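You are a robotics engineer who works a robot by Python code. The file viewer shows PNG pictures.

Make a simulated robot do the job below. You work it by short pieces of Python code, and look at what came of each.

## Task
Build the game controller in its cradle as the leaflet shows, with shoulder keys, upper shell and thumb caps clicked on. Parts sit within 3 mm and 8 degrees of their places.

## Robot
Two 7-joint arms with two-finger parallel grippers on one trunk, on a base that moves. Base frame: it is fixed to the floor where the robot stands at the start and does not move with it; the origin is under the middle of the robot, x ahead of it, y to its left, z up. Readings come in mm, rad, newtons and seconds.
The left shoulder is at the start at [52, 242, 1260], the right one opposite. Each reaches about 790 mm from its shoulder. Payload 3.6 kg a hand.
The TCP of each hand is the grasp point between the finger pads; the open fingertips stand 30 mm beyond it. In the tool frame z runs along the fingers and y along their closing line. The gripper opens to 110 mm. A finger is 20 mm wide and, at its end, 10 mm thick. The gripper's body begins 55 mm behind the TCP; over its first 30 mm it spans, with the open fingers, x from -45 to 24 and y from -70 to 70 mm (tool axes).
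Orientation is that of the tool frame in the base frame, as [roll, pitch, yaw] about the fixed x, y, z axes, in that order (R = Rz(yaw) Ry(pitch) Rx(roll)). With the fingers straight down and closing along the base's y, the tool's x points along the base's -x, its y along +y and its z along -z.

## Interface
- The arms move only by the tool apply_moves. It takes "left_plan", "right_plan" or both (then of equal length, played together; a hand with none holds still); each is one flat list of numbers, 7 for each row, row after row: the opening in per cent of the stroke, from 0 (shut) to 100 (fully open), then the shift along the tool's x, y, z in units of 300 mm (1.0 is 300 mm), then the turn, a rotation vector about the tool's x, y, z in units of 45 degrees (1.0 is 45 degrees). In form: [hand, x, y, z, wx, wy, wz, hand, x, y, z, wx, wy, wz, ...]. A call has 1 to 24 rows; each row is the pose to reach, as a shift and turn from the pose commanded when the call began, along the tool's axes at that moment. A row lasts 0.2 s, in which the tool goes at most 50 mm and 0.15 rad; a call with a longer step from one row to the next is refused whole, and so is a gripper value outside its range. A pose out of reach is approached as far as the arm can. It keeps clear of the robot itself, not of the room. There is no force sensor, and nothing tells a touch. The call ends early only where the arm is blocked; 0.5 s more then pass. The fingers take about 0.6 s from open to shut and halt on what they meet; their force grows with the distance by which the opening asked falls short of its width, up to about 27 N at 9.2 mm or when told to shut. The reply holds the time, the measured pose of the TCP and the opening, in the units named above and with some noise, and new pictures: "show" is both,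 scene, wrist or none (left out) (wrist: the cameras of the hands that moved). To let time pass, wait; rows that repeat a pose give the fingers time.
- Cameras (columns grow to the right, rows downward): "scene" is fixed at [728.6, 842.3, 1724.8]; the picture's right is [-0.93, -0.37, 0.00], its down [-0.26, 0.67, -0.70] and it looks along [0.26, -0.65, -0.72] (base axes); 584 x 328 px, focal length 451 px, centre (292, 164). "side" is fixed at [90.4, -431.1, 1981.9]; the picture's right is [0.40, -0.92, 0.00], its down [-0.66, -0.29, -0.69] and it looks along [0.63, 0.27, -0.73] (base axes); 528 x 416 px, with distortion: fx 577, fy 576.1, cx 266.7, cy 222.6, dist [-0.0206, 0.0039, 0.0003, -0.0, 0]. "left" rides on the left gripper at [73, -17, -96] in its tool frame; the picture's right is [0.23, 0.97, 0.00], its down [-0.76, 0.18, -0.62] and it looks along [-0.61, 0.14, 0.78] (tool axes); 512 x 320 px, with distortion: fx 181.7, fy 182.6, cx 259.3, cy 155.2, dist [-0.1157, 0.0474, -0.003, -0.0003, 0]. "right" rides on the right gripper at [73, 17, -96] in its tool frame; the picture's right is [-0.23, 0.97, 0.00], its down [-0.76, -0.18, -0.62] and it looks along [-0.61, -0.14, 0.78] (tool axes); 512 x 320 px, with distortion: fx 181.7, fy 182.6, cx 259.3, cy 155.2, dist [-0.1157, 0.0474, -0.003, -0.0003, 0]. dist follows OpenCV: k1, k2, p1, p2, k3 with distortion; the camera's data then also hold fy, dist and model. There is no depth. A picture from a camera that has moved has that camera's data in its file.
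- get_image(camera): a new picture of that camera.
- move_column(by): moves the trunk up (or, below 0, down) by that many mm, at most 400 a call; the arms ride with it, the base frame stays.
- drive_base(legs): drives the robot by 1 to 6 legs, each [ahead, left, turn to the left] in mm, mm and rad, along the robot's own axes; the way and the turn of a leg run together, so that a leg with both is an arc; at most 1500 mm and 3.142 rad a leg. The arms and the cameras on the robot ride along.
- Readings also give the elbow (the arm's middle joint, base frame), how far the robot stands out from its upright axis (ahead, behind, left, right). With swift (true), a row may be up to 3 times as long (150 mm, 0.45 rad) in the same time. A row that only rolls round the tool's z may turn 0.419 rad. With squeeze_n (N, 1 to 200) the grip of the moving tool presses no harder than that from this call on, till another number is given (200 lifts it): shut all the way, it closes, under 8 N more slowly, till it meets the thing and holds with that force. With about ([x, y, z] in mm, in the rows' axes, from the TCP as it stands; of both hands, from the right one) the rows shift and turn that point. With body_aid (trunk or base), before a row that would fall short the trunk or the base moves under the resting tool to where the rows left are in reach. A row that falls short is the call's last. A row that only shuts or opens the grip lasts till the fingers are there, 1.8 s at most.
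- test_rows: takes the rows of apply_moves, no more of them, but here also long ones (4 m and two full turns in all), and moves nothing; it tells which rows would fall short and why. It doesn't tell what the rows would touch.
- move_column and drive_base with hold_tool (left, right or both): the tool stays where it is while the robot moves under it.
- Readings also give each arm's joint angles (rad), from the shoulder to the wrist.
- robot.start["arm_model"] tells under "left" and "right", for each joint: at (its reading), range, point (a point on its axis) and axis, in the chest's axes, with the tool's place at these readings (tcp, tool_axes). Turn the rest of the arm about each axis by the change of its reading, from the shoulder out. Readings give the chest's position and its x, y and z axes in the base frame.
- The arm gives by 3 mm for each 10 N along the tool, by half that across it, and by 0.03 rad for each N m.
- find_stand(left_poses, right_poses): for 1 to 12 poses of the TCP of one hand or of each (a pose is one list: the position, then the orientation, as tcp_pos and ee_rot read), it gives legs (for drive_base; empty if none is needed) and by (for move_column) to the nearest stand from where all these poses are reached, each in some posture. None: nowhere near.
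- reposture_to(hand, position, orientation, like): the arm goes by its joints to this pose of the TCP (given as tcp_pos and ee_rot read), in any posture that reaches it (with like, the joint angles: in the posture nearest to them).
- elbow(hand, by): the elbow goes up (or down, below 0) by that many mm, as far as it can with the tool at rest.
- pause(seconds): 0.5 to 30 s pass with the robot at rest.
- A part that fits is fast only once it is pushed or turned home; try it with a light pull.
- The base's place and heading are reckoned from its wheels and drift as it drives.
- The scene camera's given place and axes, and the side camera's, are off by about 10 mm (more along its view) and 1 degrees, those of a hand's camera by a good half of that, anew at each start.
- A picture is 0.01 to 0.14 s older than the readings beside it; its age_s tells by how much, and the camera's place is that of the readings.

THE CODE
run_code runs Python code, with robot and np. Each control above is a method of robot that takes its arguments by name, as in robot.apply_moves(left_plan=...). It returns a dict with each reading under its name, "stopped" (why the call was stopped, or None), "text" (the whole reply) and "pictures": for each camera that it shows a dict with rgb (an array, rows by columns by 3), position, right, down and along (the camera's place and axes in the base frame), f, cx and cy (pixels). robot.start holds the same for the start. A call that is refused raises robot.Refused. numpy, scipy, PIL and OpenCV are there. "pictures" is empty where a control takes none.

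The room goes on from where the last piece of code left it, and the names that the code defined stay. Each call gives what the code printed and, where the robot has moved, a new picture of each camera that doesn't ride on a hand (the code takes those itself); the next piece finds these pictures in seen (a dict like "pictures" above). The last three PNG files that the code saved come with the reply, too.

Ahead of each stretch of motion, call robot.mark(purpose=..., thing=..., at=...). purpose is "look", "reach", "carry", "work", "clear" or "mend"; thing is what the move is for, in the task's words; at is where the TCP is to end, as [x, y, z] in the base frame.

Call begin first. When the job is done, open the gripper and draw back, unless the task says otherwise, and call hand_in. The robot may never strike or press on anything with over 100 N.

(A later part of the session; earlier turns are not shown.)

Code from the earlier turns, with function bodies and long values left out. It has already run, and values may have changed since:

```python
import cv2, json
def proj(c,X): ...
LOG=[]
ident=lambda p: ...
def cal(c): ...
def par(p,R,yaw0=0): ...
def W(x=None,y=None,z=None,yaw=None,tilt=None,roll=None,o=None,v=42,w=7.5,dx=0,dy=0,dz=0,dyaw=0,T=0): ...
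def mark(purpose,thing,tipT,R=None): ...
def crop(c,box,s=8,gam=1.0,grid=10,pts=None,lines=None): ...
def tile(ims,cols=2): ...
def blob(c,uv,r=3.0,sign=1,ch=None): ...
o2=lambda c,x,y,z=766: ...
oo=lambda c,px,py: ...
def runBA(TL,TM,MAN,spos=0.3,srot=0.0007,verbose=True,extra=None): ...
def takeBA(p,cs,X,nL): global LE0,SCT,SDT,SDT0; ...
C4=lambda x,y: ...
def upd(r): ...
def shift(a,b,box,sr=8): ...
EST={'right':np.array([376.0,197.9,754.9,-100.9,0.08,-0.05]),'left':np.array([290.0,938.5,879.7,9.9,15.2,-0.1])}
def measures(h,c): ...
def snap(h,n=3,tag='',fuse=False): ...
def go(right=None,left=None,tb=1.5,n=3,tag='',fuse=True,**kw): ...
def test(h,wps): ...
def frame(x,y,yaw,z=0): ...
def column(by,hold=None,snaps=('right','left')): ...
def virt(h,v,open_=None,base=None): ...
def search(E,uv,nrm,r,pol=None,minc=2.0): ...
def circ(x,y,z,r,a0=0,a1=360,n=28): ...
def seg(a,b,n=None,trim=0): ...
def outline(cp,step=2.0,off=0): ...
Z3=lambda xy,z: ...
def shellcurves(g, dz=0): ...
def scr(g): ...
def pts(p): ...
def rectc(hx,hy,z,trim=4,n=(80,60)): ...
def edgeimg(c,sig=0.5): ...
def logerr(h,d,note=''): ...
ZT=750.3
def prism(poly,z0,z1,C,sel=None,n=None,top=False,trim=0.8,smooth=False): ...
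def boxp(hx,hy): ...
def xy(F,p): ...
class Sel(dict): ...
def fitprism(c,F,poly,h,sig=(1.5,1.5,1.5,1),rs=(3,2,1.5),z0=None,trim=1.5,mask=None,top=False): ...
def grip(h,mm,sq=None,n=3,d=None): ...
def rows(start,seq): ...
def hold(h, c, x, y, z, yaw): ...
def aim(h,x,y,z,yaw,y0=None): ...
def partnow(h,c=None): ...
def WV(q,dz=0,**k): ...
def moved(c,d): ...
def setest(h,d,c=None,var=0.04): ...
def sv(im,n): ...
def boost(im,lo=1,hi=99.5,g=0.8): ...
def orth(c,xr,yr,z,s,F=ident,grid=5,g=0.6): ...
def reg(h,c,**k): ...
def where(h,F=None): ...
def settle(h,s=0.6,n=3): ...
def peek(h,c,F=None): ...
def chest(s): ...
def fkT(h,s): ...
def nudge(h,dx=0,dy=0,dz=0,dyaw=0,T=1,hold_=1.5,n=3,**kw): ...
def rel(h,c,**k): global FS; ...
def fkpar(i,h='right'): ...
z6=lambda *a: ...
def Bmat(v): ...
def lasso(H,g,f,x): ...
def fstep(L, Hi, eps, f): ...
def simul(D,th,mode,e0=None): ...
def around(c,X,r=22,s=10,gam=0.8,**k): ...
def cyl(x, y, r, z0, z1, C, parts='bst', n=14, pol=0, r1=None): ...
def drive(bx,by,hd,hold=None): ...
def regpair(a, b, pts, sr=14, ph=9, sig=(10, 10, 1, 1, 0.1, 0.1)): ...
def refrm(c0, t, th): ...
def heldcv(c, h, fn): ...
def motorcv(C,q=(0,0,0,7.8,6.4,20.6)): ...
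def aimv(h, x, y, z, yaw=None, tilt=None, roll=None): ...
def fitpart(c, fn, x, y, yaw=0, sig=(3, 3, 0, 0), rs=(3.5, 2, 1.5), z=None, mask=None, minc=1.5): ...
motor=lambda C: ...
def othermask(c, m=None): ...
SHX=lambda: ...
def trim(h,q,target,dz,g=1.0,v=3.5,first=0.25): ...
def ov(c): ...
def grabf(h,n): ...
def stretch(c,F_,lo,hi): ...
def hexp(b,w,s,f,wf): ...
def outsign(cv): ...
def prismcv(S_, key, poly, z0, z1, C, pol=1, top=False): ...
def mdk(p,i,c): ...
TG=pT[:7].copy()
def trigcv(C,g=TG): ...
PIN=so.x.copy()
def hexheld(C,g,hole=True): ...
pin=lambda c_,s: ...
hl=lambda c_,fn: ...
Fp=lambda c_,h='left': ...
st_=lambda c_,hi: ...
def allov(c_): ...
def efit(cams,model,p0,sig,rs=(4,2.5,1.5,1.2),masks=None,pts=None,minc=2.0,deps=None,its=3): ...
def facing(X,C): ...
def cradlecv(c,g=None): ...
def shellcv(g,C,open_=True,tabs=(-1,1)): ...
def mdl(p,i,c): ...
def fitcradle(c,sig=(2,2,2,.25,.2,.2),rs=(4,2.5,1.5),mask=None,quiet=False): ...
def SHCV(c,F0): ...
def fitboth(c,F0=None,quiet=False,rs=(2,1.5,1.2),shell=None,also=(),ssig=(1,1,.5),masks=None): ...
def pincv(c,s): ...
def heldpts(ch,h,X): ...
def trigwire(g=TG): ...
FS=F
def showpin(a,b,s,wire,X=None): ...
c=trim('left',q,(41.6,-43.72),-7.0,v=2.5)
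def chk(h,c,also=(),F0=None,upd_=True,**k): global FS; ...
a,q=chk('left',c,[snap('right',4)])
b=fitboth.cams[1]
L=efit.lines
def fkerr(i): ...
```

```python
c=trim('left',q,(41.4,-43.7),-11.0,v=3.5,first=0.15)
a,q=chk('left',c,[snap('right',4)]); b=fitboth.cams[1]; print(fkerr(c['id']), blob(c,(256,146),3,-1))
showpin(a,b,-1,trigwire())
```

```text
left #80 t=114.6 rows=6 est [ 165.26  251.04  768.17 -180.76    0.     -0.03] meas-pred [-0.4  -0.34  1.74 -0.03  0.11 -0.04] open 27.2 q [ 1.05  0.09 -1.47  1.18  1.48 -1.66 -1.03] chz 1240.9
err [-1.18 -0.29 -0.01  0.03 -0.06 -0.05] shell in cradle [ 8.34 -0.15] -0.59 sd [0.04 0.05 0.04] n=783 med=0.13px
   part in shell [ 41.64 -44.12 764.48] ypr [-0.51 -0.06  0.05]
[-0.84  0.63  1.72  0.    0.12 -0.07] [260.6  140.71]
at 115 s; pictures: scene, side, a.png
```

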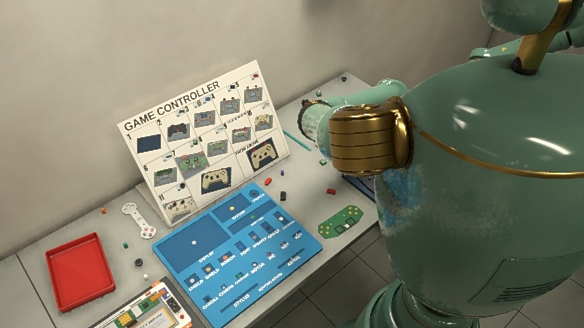

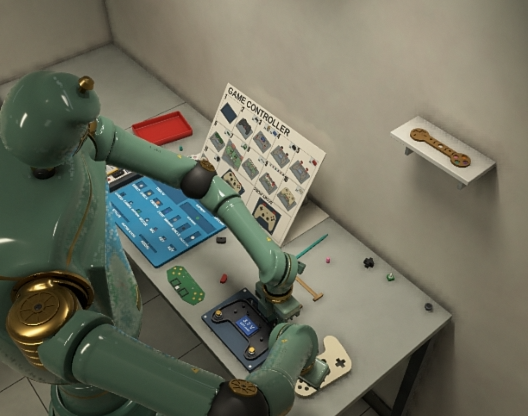

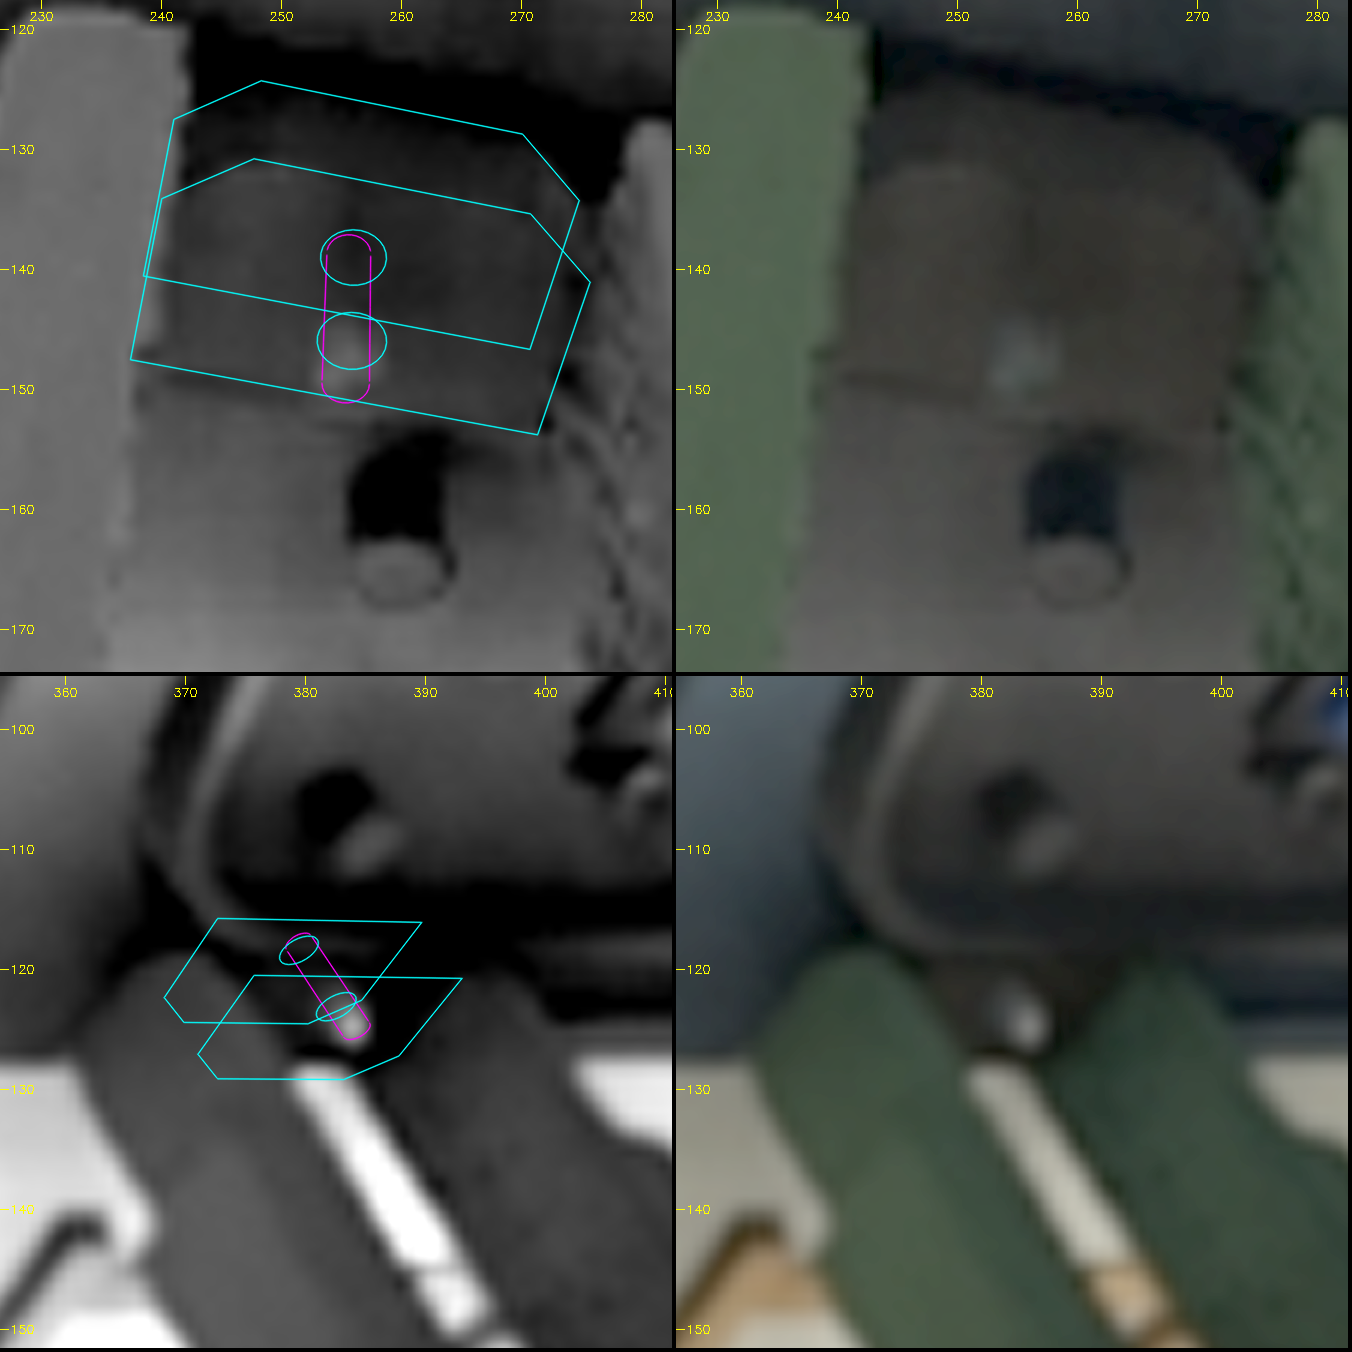

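```python
fL=grabf('left',12); fR=grabf('right',12)
X_=FS([42,-44,772])
wire=[FS(x+[41.6,-44,763.5]) for x in trigwire()]
ims=[]
for c_,f_ in((a,fL),(b,fR)):
    s_=stretch(c_,f_,15,90); ims+=[around(s_,X_,28,14,1),around(s_,X_,28,14,1,lines=[proj(c_,x) for x in wire[:2]])]
sv(tile(ims),'a.png')
```

```text
at 115 s; pictures: a.png
```

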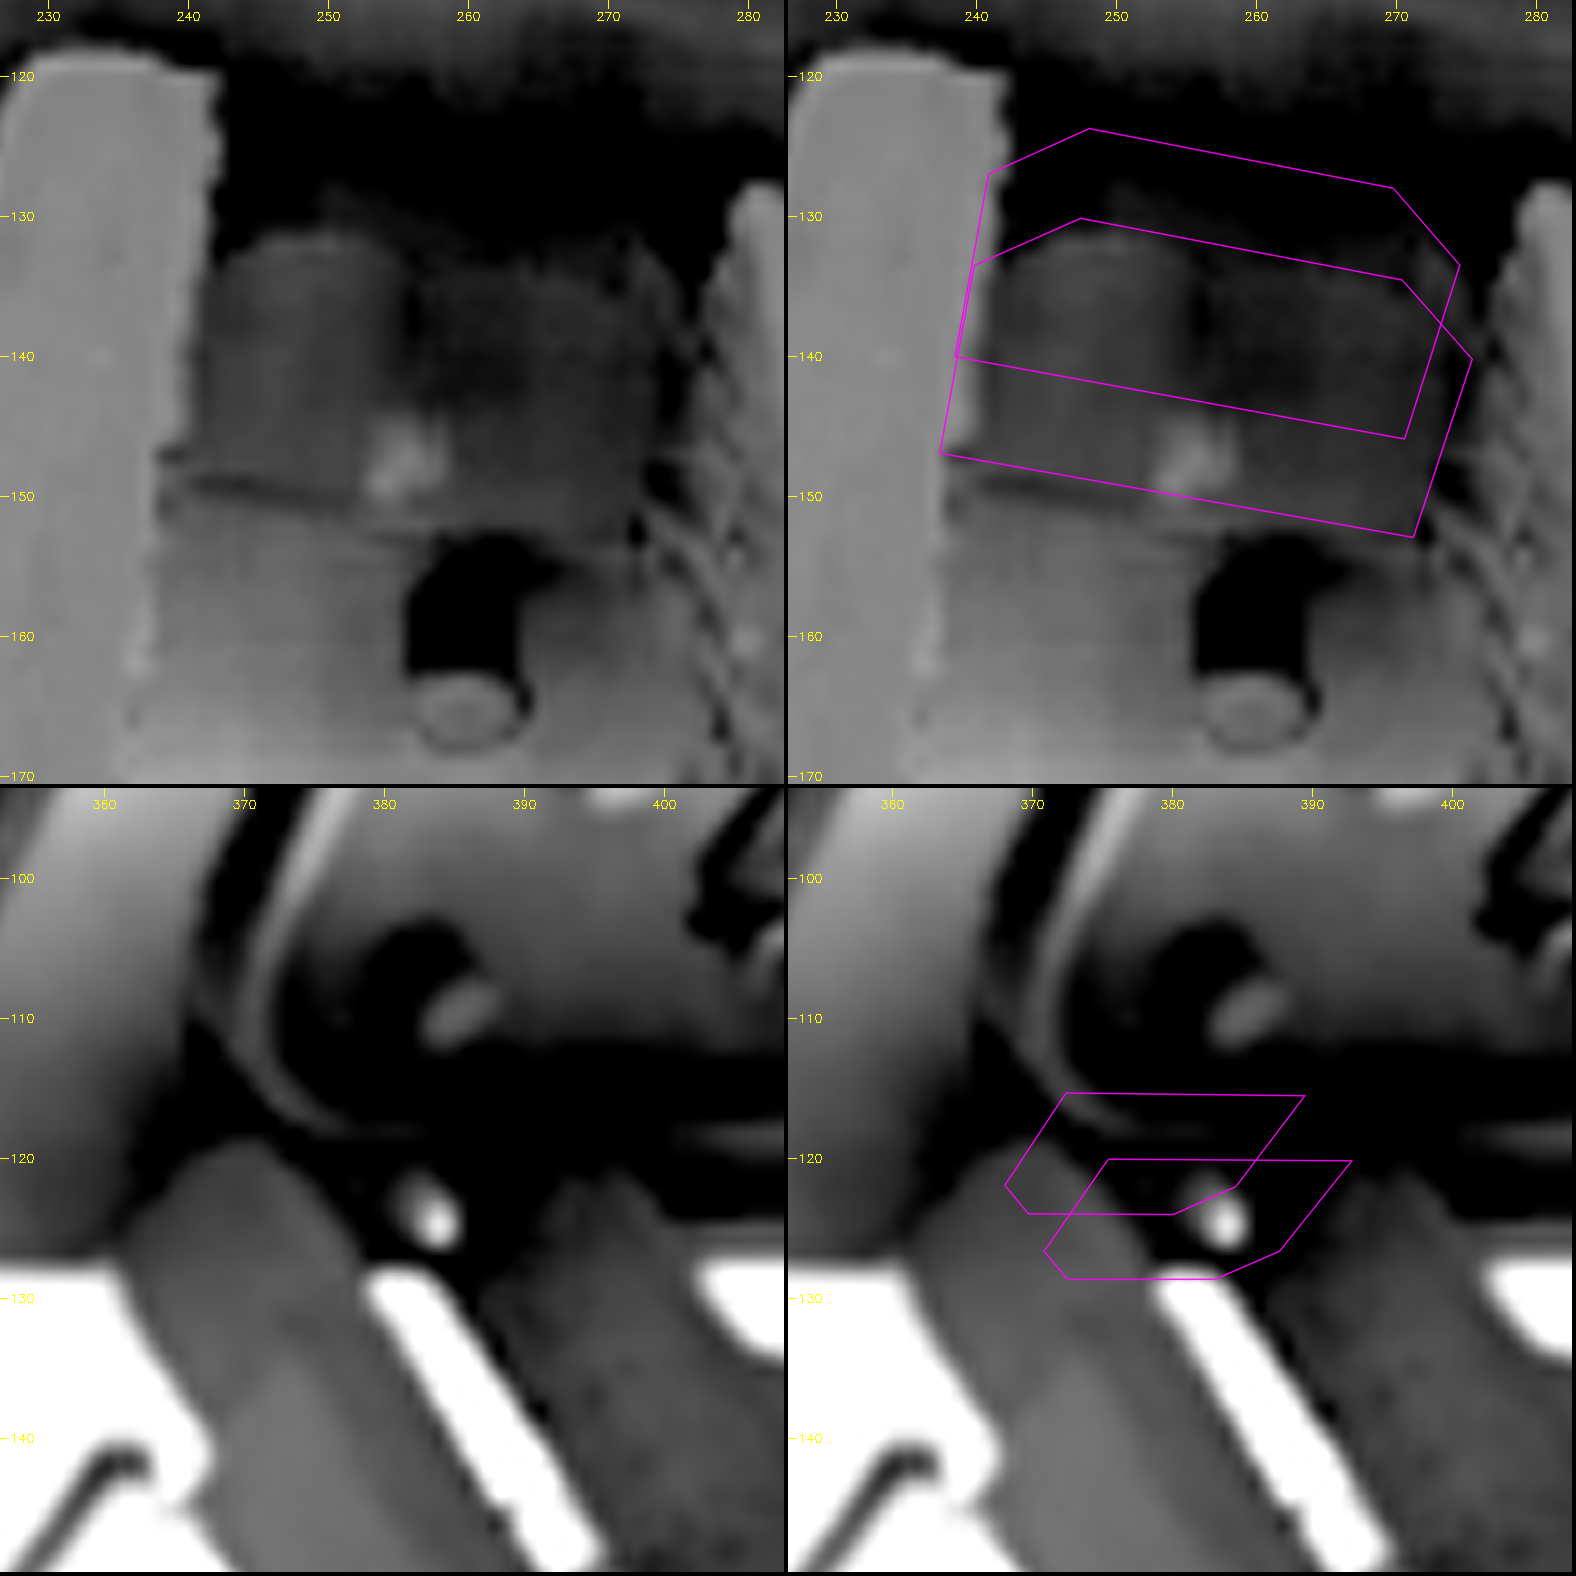

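```python
def pickpose(x,y,fy,off,ty,z,tilt=0): return np.array([x+off*np.cos(np.radians(fy)),y+off*np.sin(np.radians(fy)),z,ty,tilt,0.])
T2=[230.3,574.9,-131.5]
pk=pickpose(*T2,6.8,-131.5,ZT+4.5)
wps=[W(o=37,T=2.5),W(dz=20,v=12),W(dz=32,dy=25,v=30),W(pk[0],pk[1]-30,815,pk[3],0,0,o=42),WV(pk,30,v=22),WV(pk,24,v=4,T=1)]
r=test('left',wps)
```

```text
left 18 every row is in reach
at 115 s; pictures: scene, side
```

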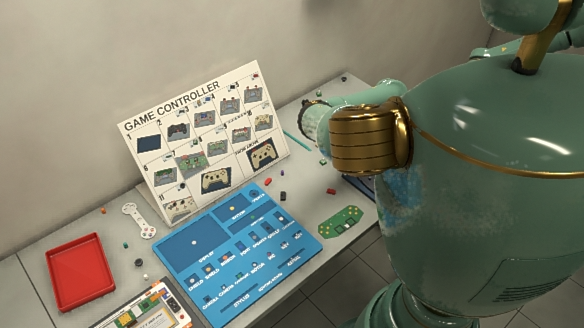

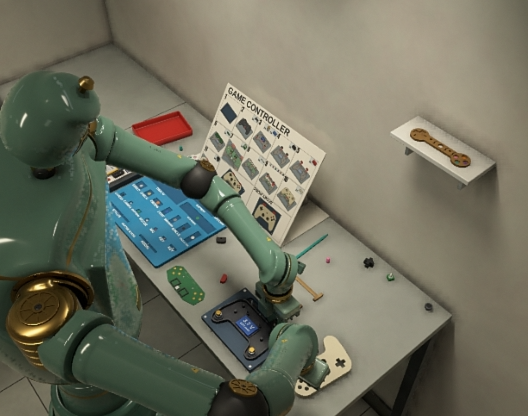

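```python
mark('clear','trigger',EST['left']+[0,0,36,0,0,0])
c=go(left=[W(o=37,T=2.5),W(dz=14,v=10),W(dz=22,dx=-4,dy=6,v=22)],tb=1.0,fuse=False)
cR=snap('right',4)
d,F=fitboth(c,also=[cR]); FS=F; a,b=fitboth.cams
X_=FS([42,-44,772]); wire=[FS(x+[41.4,-43.85,763.5]) for x in trigwire()]
ims=[]
for c_ in(a,b): ims+=[around(c_,X_,30,12,0.55),around(c_,X_,30,12,0.55,lines=[proj(c_,x) for x in wire[:3]])]
sv(tile(ims),'a.png')
```

```text
left #82 t=116.2 rows=6 est [ 161.26  257.04  804.17 -180.76    0.     -0.03] meas-pred [-1.37 -0.43  1.18  0.01 -0.24  0.35] open 36.6 q [ 1.1   0.15 -1.46  1.35  1.55 -1.76 -0.91] chz 1240.9
err [-2.35 -0.47 -0.02  0.01 -0.44  0.34] shell in cradle [ 8.34 -0.29] -0.62 sd [0.04 0.05 0.04] n=1035 med=0.14px
at 116 s; pictures: scene, side, a.png
```

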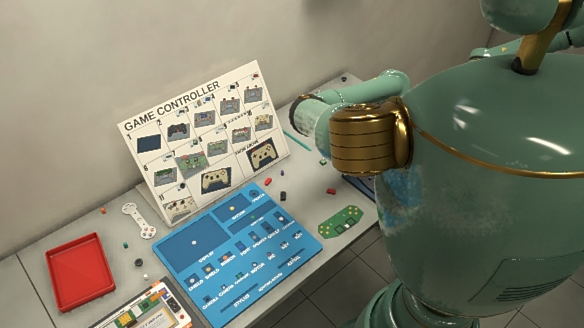

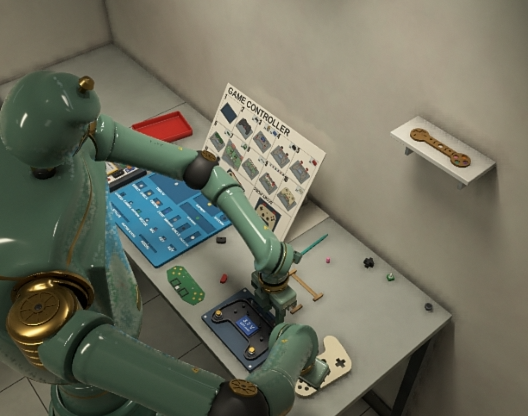

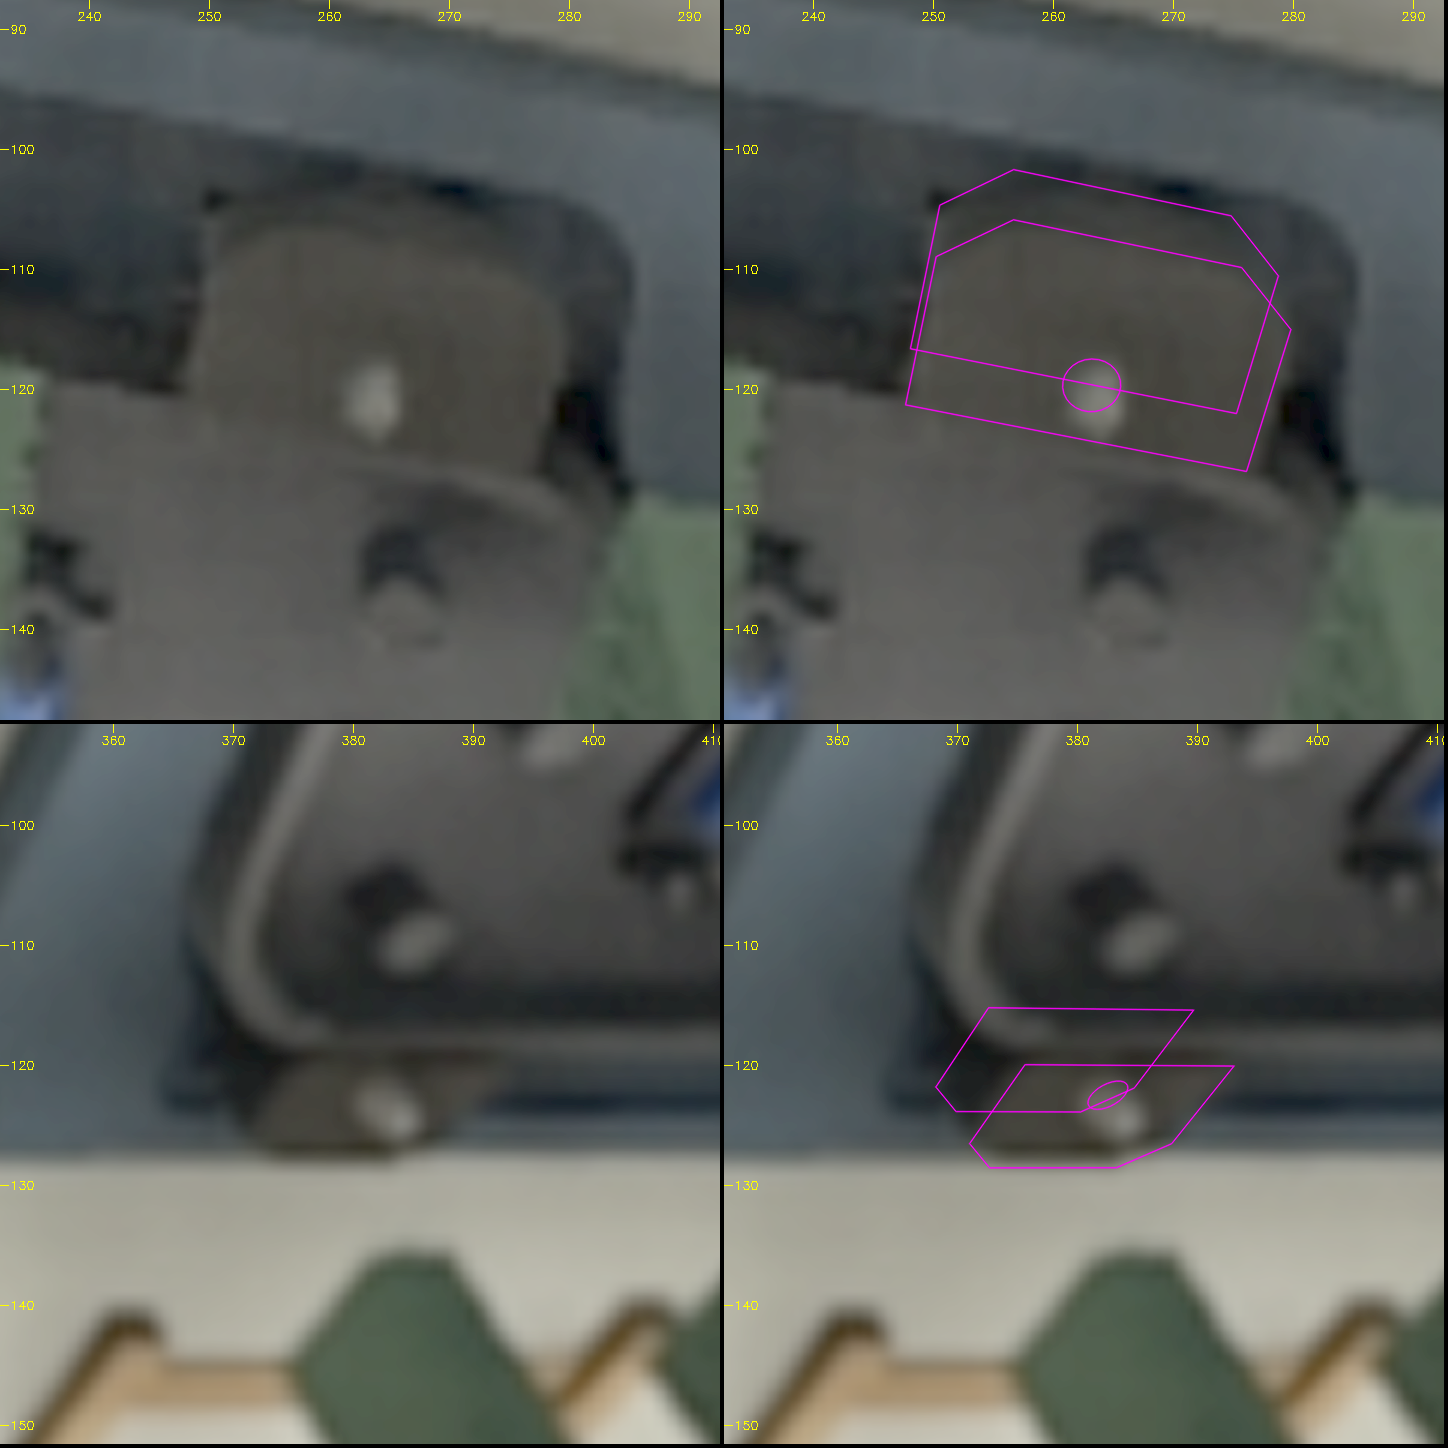

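```python
seatT1=(a,b)
mark('reach','trigger',pk)
c=go(left=[W(dz=12,dy=30,v=30),W(pk[0],pk[1]-30,812,pk[3],0,0,o=42),WV(pk,28,v=22),WV(pk,22,v=4,T=1)])
one=[np.ones((320,512),np.uint8)]
q=fitpart(c,trigcv,T2[0],T2[1]+2,T2[2],sig=(4,4,0,6),rs=(6,3.5,2,1.5))
sv(tile([around(c,[T2[0],T2[1],ZT+5],35,10,0.7,lines=efit.lines[0]),cv2.resize(c['rgb'],None,fx=2,fy=2)]),'a.png')
```

```text
left #84 t=119.3 rows=13 est [ 225.07  569.27  778.02 -131.64   -0.03    0.02] meas-pred [-0.84 -0.62  1.42 -0.16 -0.04  0.02] open 41.7 q [ 0.86  1.08 -1.4   1.93  1.41 -1.42 -0.46] chz 1240.9
part [ 230.95  574.24  750.3  -131.15] sd [0.04 0.04 0.   0.35] n=108 med=0.15px
at 119 s; pictures: scene, side, a.png
```

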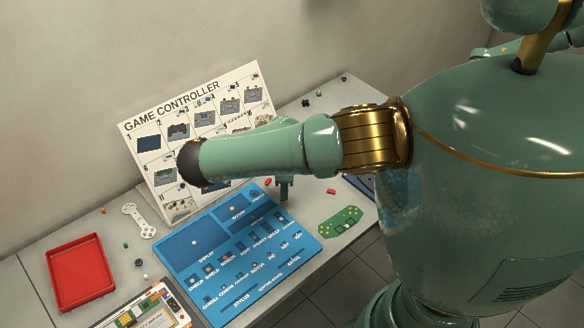

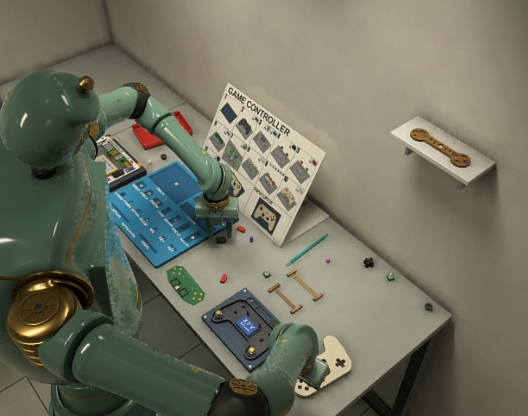

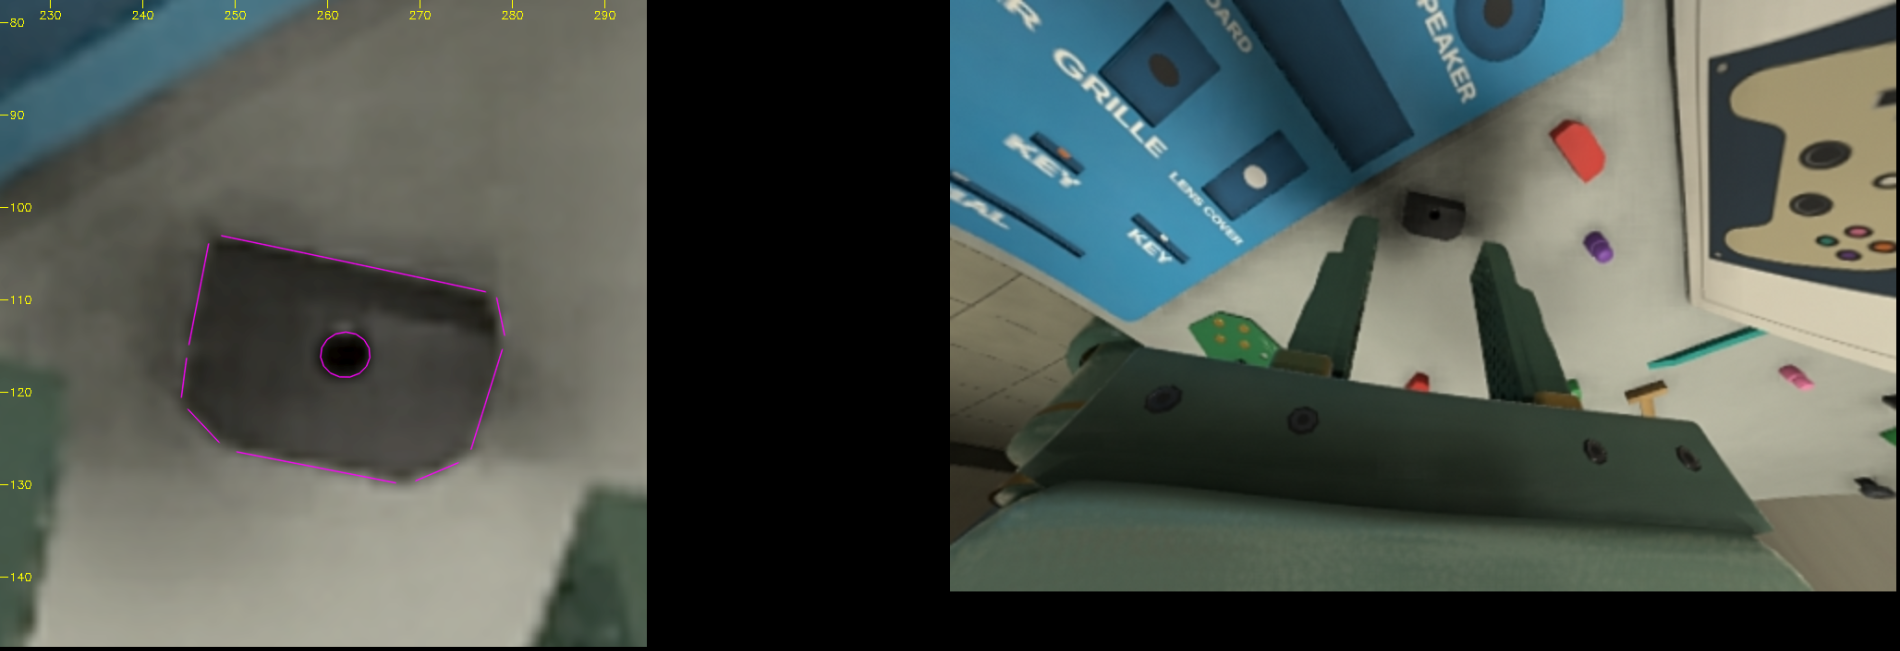

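```python
def foot(v,o,th=10):
    F_=frame(v[0],v[1],v[3],v[2]); return [F_([(-10,s*o/2,0),(10,s*o/2,0),(10,s*(o/2+th),0),(-10,s*(o/2+th),0),(-10,s*o/2,0)]) for s in(-1,1)]
def orthol(c,xr,yr,z,s,lines,F=ident,grid=10,g=0.6):
    im=orth(c,xr,yr,z,s,F,grid,g)
    for L in lines:
        L=np.array(L); L=L if F is ident else F.inv(L); cv2.polylines(im,[np.round(np.c_[(yr[1]-L[:,1])*s,(xr[1]-L[:,0])*s]*16).astype(np.int32)],False,(255,0,255),1,cv2.LINE_AA,4)
    return im
T2=[q[0],q[1],q[3]]; pk=pickpose(*T2,6.8,T2[2],ZT+4.5)
sv(tile([orthol(c,(180,280),(525,625),z,8,foot(pk,36)) for z in(ZT,ZT+8)]),'a.png')
```

```text
at 119 s; pictures: a.png
```

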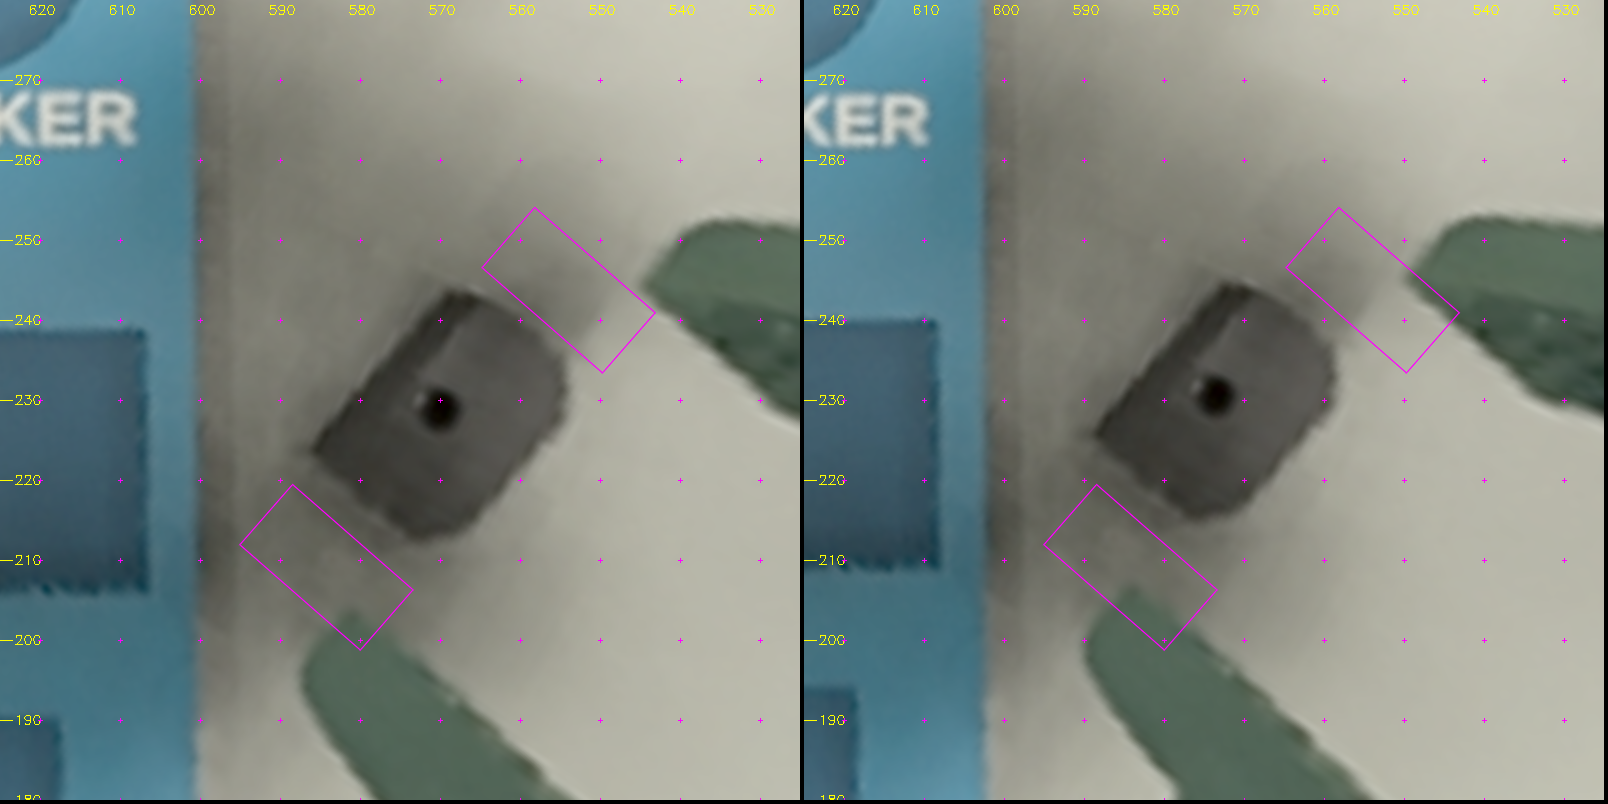

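```python
pk[4:6]=0
c=go(left=[WV(pk,15,o=36,v=9,T=1.5),WV(pk,0,v=6),W(T=1)],tb=0.7,fuse=False)
hoverT2=cal(LOG[c['id']-1])
q=fitpart(c,trigcv,*T2,sig=(2,2,1.5,2),rs=(3,2,1.5),mask=one[0])
sv(around(c,[T2[0],T2[1],ZT+5],35,12,0.7,lines=efit.lines[0]),'a.png'); print(c['R'].T@(q[:3]-c['p'])-[0,0,30])
```

```text
left #85 t=120.9 rows=6 est [ 226.47  569.12  754.8  -131.15    0.      0.  ] meas-pred [ 1.44  0.3  -0.8  -0.02 -0.01 -0.07] open 36.0 q [ 0.82  1.04 -1.4   1.86  1.36 -1.37 -0.49] chz 1240.9
part [ 230.18  575.08  752.14 -131.54] sd [0.1  0.18 0.31 0.33] n=108 med=0.13px
[ 6.93 -1.12  2.66]
at 121 s; pictures: scene, side, a.png
```

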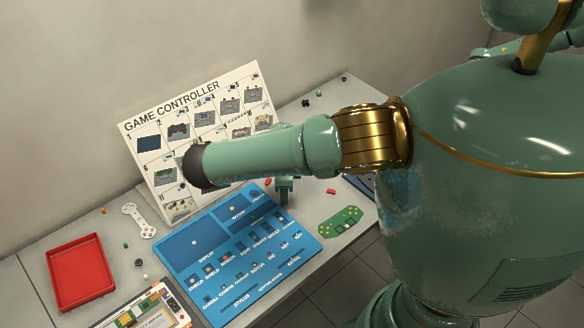

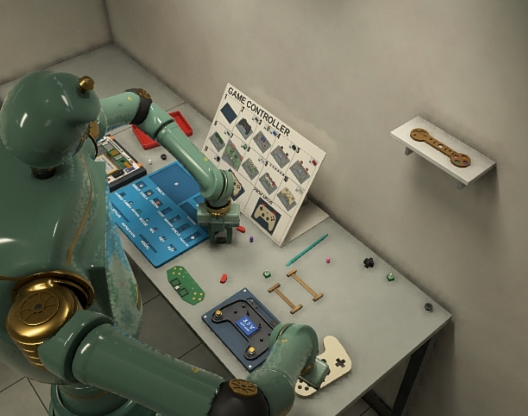

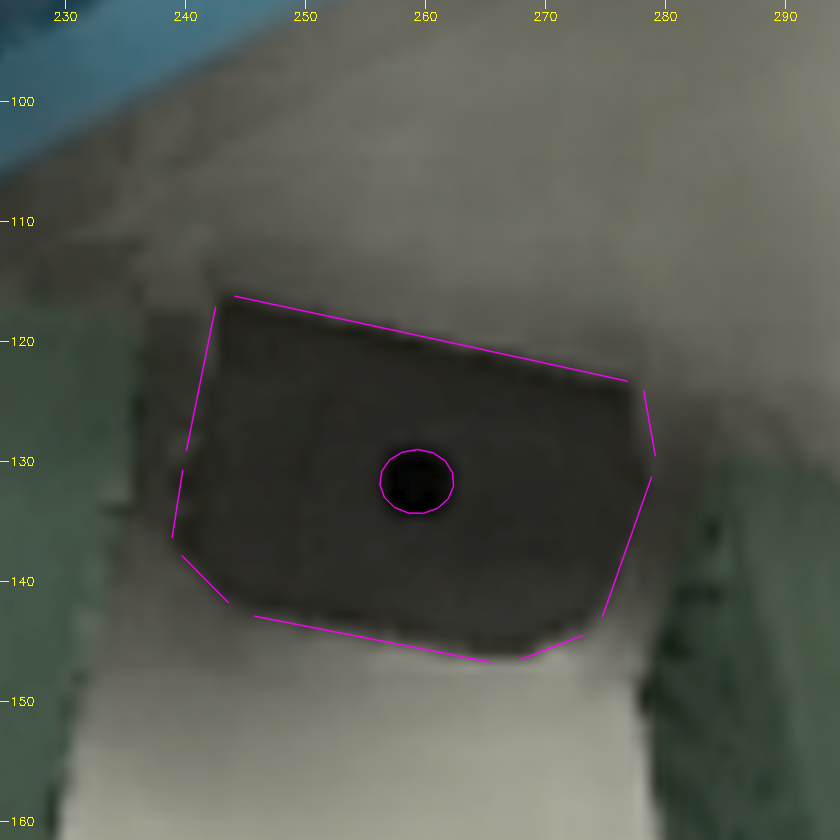

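```python
c=grip('left',0,14,n=8)
q2=fitpart(c,lambda C:hexheld(C,TG),q[0],q[1],q[3],z=q[2],sig=(2,2,0,2),rs=(3,2,1.5),mask=one[0])
sv(around(c,[T2[0],T2[1],ZT+5],35,12,0.6,lines=efit.lines[0]),'a.png'); hold('left',c,*q2); print(fkerr(c['id']-1),fkerr(c['id']))
```

```text
left #86 t=121.9 grip -> 27.4 meas-pred [ 0.44 -0.38 -0.67 -0.02 -0.01 -0.16]
part [ 230.88  575.15  752.14 -130.96] sd [0.08 0.07 0.   0.45] n=76 med=0.15px
held [ 7.44 -0.64  2.66]
[ 1.14 -0.26  0.21 -0.02  0.01  0.1 ] [ 0.34  0.04  0.51  0.03 -0.06 -0.06]
at 122 s; pictures: scene, side, a.png
```

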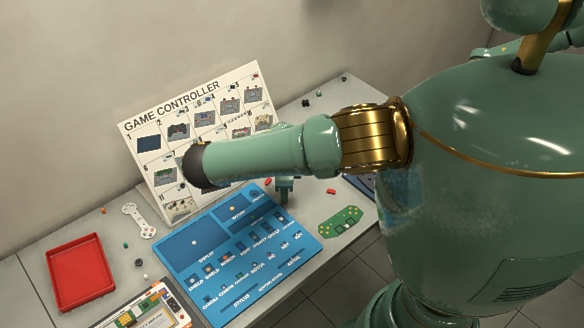

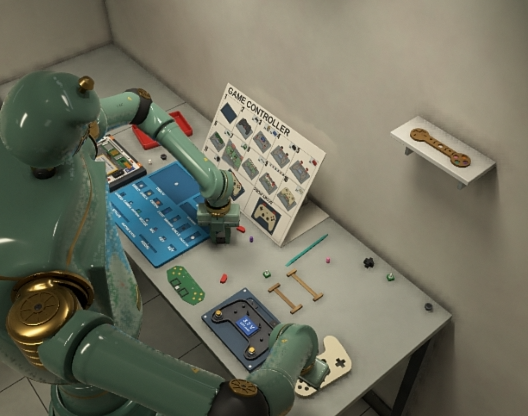

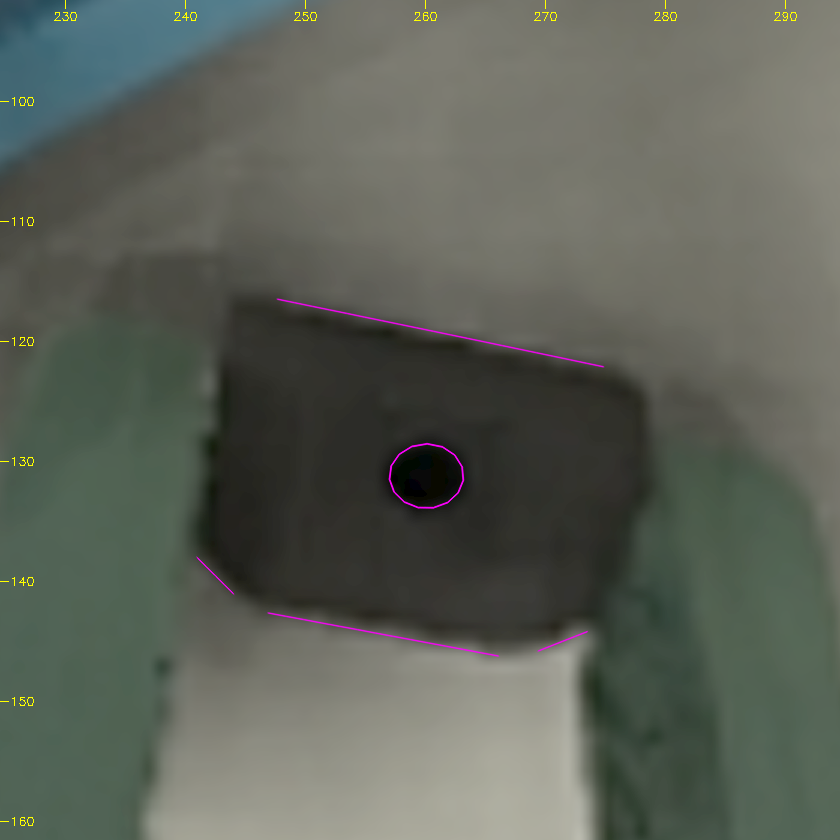

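```python
P=FS([40.9,43.85,789.5]); tg=aimv('left',*P,yaw=FS.a[2],tilt=0,roll=0); print(tg)
wps=[W(dz=14,v=10),W(dz=36,v=25),W(tg[0],tg[1]+6,tg[2]+18,tg[3],0,0),WV(tg,6,v=10),WV(tg,0,v=3.5),W(T=0.5)]
r=test('left',wps)
if 'every row' in r['text']:
    mark('carry','trigger',tg+[0,0,-26,0,0,0])
    c=go(left=wps,tb=1.2,n=5)
    a,q=chk('left',c,[snap('right',5)]); b=fitboth.cams[1]; print(fkerr(c['id']),blob(c,(260,131),3,-1),blob(LOG[86],(260,131),3,-1))
    showpin(a,b,1,trigwire())
```

```text
[164.4  339.93 792.16  -0.2    0.     0.  ]
left 24 every row is in reach
left #87 t=128.1 rows=26 est [165.1  339.77 791.    -0.37  -0.01  -0.36] meas-pred [ 0.9  -0.2  -1.5  -0.22 -0.02 -0.46] open 27.4 q [ 1.    0.4  -1.43  1.64  1.49 -1.77  2.26] chz 1240.9
err [-0.98  0.52 -1.16  0.14 -0.01  0.02] shell in cradle [ 8.38 -0.3 ] -0.53 sd [0.05 0.05 0.03] n=921 med=0.13px
   part in shell [ 40.65  44.15 787.19] ypr [ 0.08  0.02 -0.34]
[-0.63 -0.56 -0.38 -0.36  0.03 -0.46] [260.07 131.25] [259.87 131.24]
at 128 s; pictures: scene, side, a.png
```

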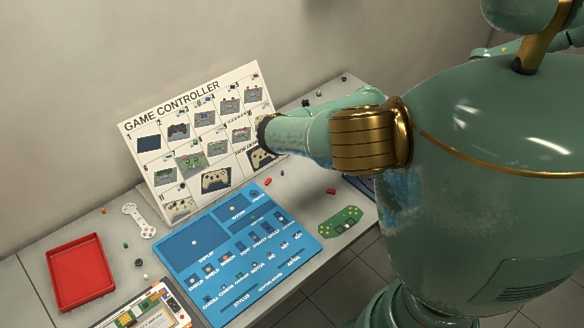

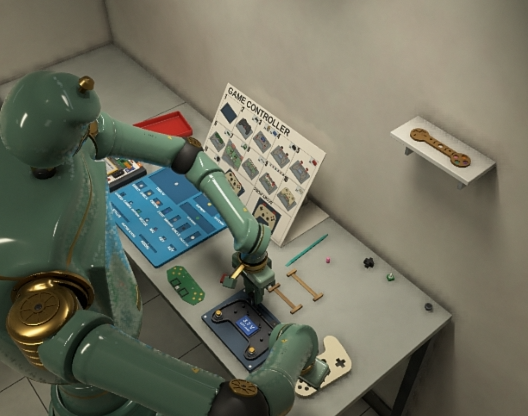

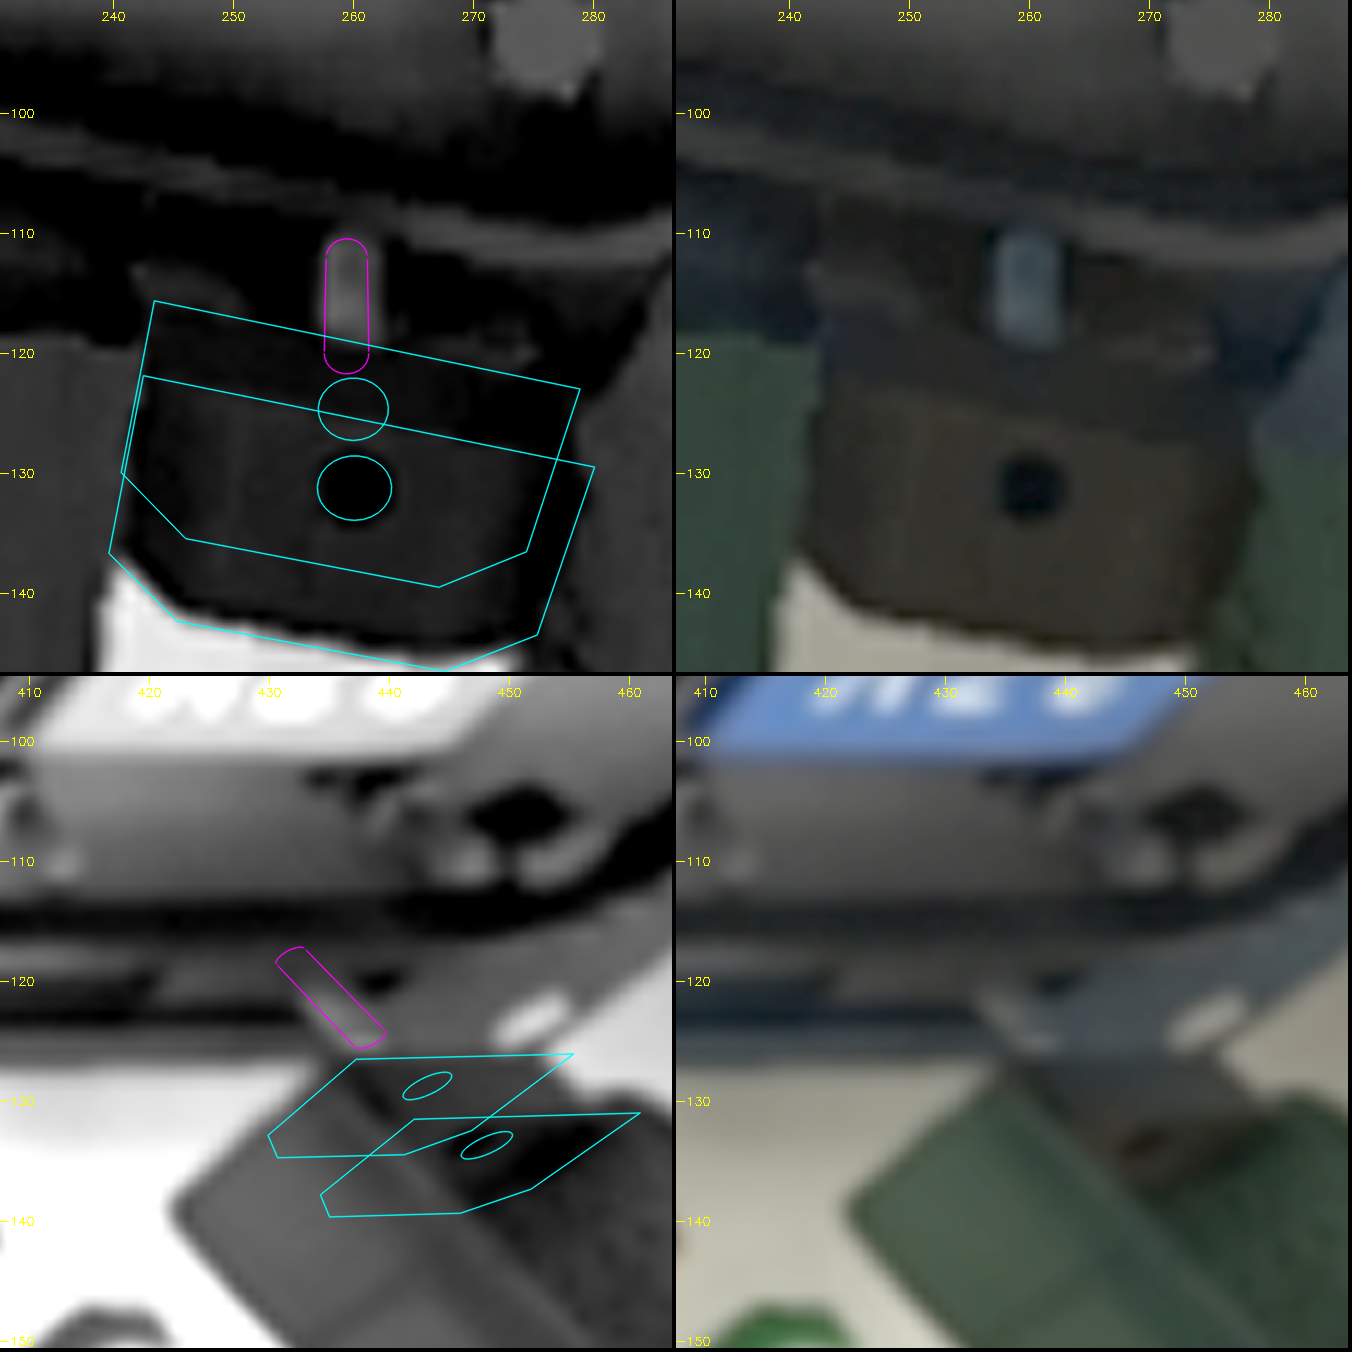

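```python
def vplane(c,F_,X0,ur,zr,s=30,lo=None,hi=None,col=False):
    # view on the upright plane through X0 that faces the camera; columns: mm to the camera's left (+) .. right (-)
    d=np.array(X0[:2])-c['position'][:2]; d/=np.linalg.norm(d); l=np.array([-d[1],d[0]])
    uu,zz=np.meshgrid(ur[1]-(np.arange(int((ur[1]-ur[0])*s))+.5)/s,zr[1]-(np.arange(int((zr[1]-zr[0])*s))+.5)/s)
    P=np.c_[X0[0]+uu.ravel()*l[0],X0[1]+uu.ravel()*l[1],zz.ravel()]; uv=proj(c,P).astype(np.float32)
    im=cv2.remap(np.float32(F_),uv[:,0].reshape(uu.shape),uv[:,1].reshape(uu.shape),cv2.INTER_CUBIC); g=im.mean(2)
    lo=np.percentile(g,1) if lo is None else lo; hi=np.percentile(g,90) if hi is None else hi
    o=(np.clip(((im if col else np.repeat(g[...,None],3,2))-lo)/(hi-lo),0,1)**0.8*255).astype(np.uint8)
    for u in np.arange(np.ceil(ur[0]),ur[1]):
        x=int((ur[1]-u)*s); cv2.line(o,(x,0),(x,8),(255,255,0),1)
        if u%2==0: cv2.putText(o,'%d'%u,(x-6,22),0,0.4,(255,255,0),1)
    for z in np.arange(np.ceil(zr[0]/2)*2,zr[1],2):
        y=int((zr[1]-z)*s); cv2.putText(o,'%d'%z,(2,y+4),0,0.4,(255,255,0),1); cv2.drawMarker(o,(int(ur[1]*s),y),(255,0,255),cv2.MARKER_CROSS,5,1)
    return o,g,uu[0],zz[:,0],l
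def vprof(g,u,z,z0,z1,r,sign,u0=0):
    p=g[(z>=z0)&(z<=z1)].mean(0)*sign
    for i in range(10):
        d=np.abs(u-u0); ring=(d>r)&(d<r+1); k=np.polyfit(u[ring],p[ring],1); w=np.clip(p-np.polyval(k,u),0,None)*(d<r); w=np.clip(w-0.2*w.max(),0,None); u0=(w*u).sum()/w.sum()
    return round(u0,2)
fL=grabf('left',12); fR=grabf('right',16); P0=FS([PIN[0],PIN[1],770])
vl=vplane(a,fL,P0,(-10,10),(758,804),25,10,90); vr=vplane(b,fR,P0,(-10,10),(758,804),25,20,110)
sv(tile([vl[0],vr[0]]),'a.png'); print(vl[4],vr[4])
```

```text
[-0.22  0.98] [-0.87  0.5 ]
at 128 s; pictures: a.png
```

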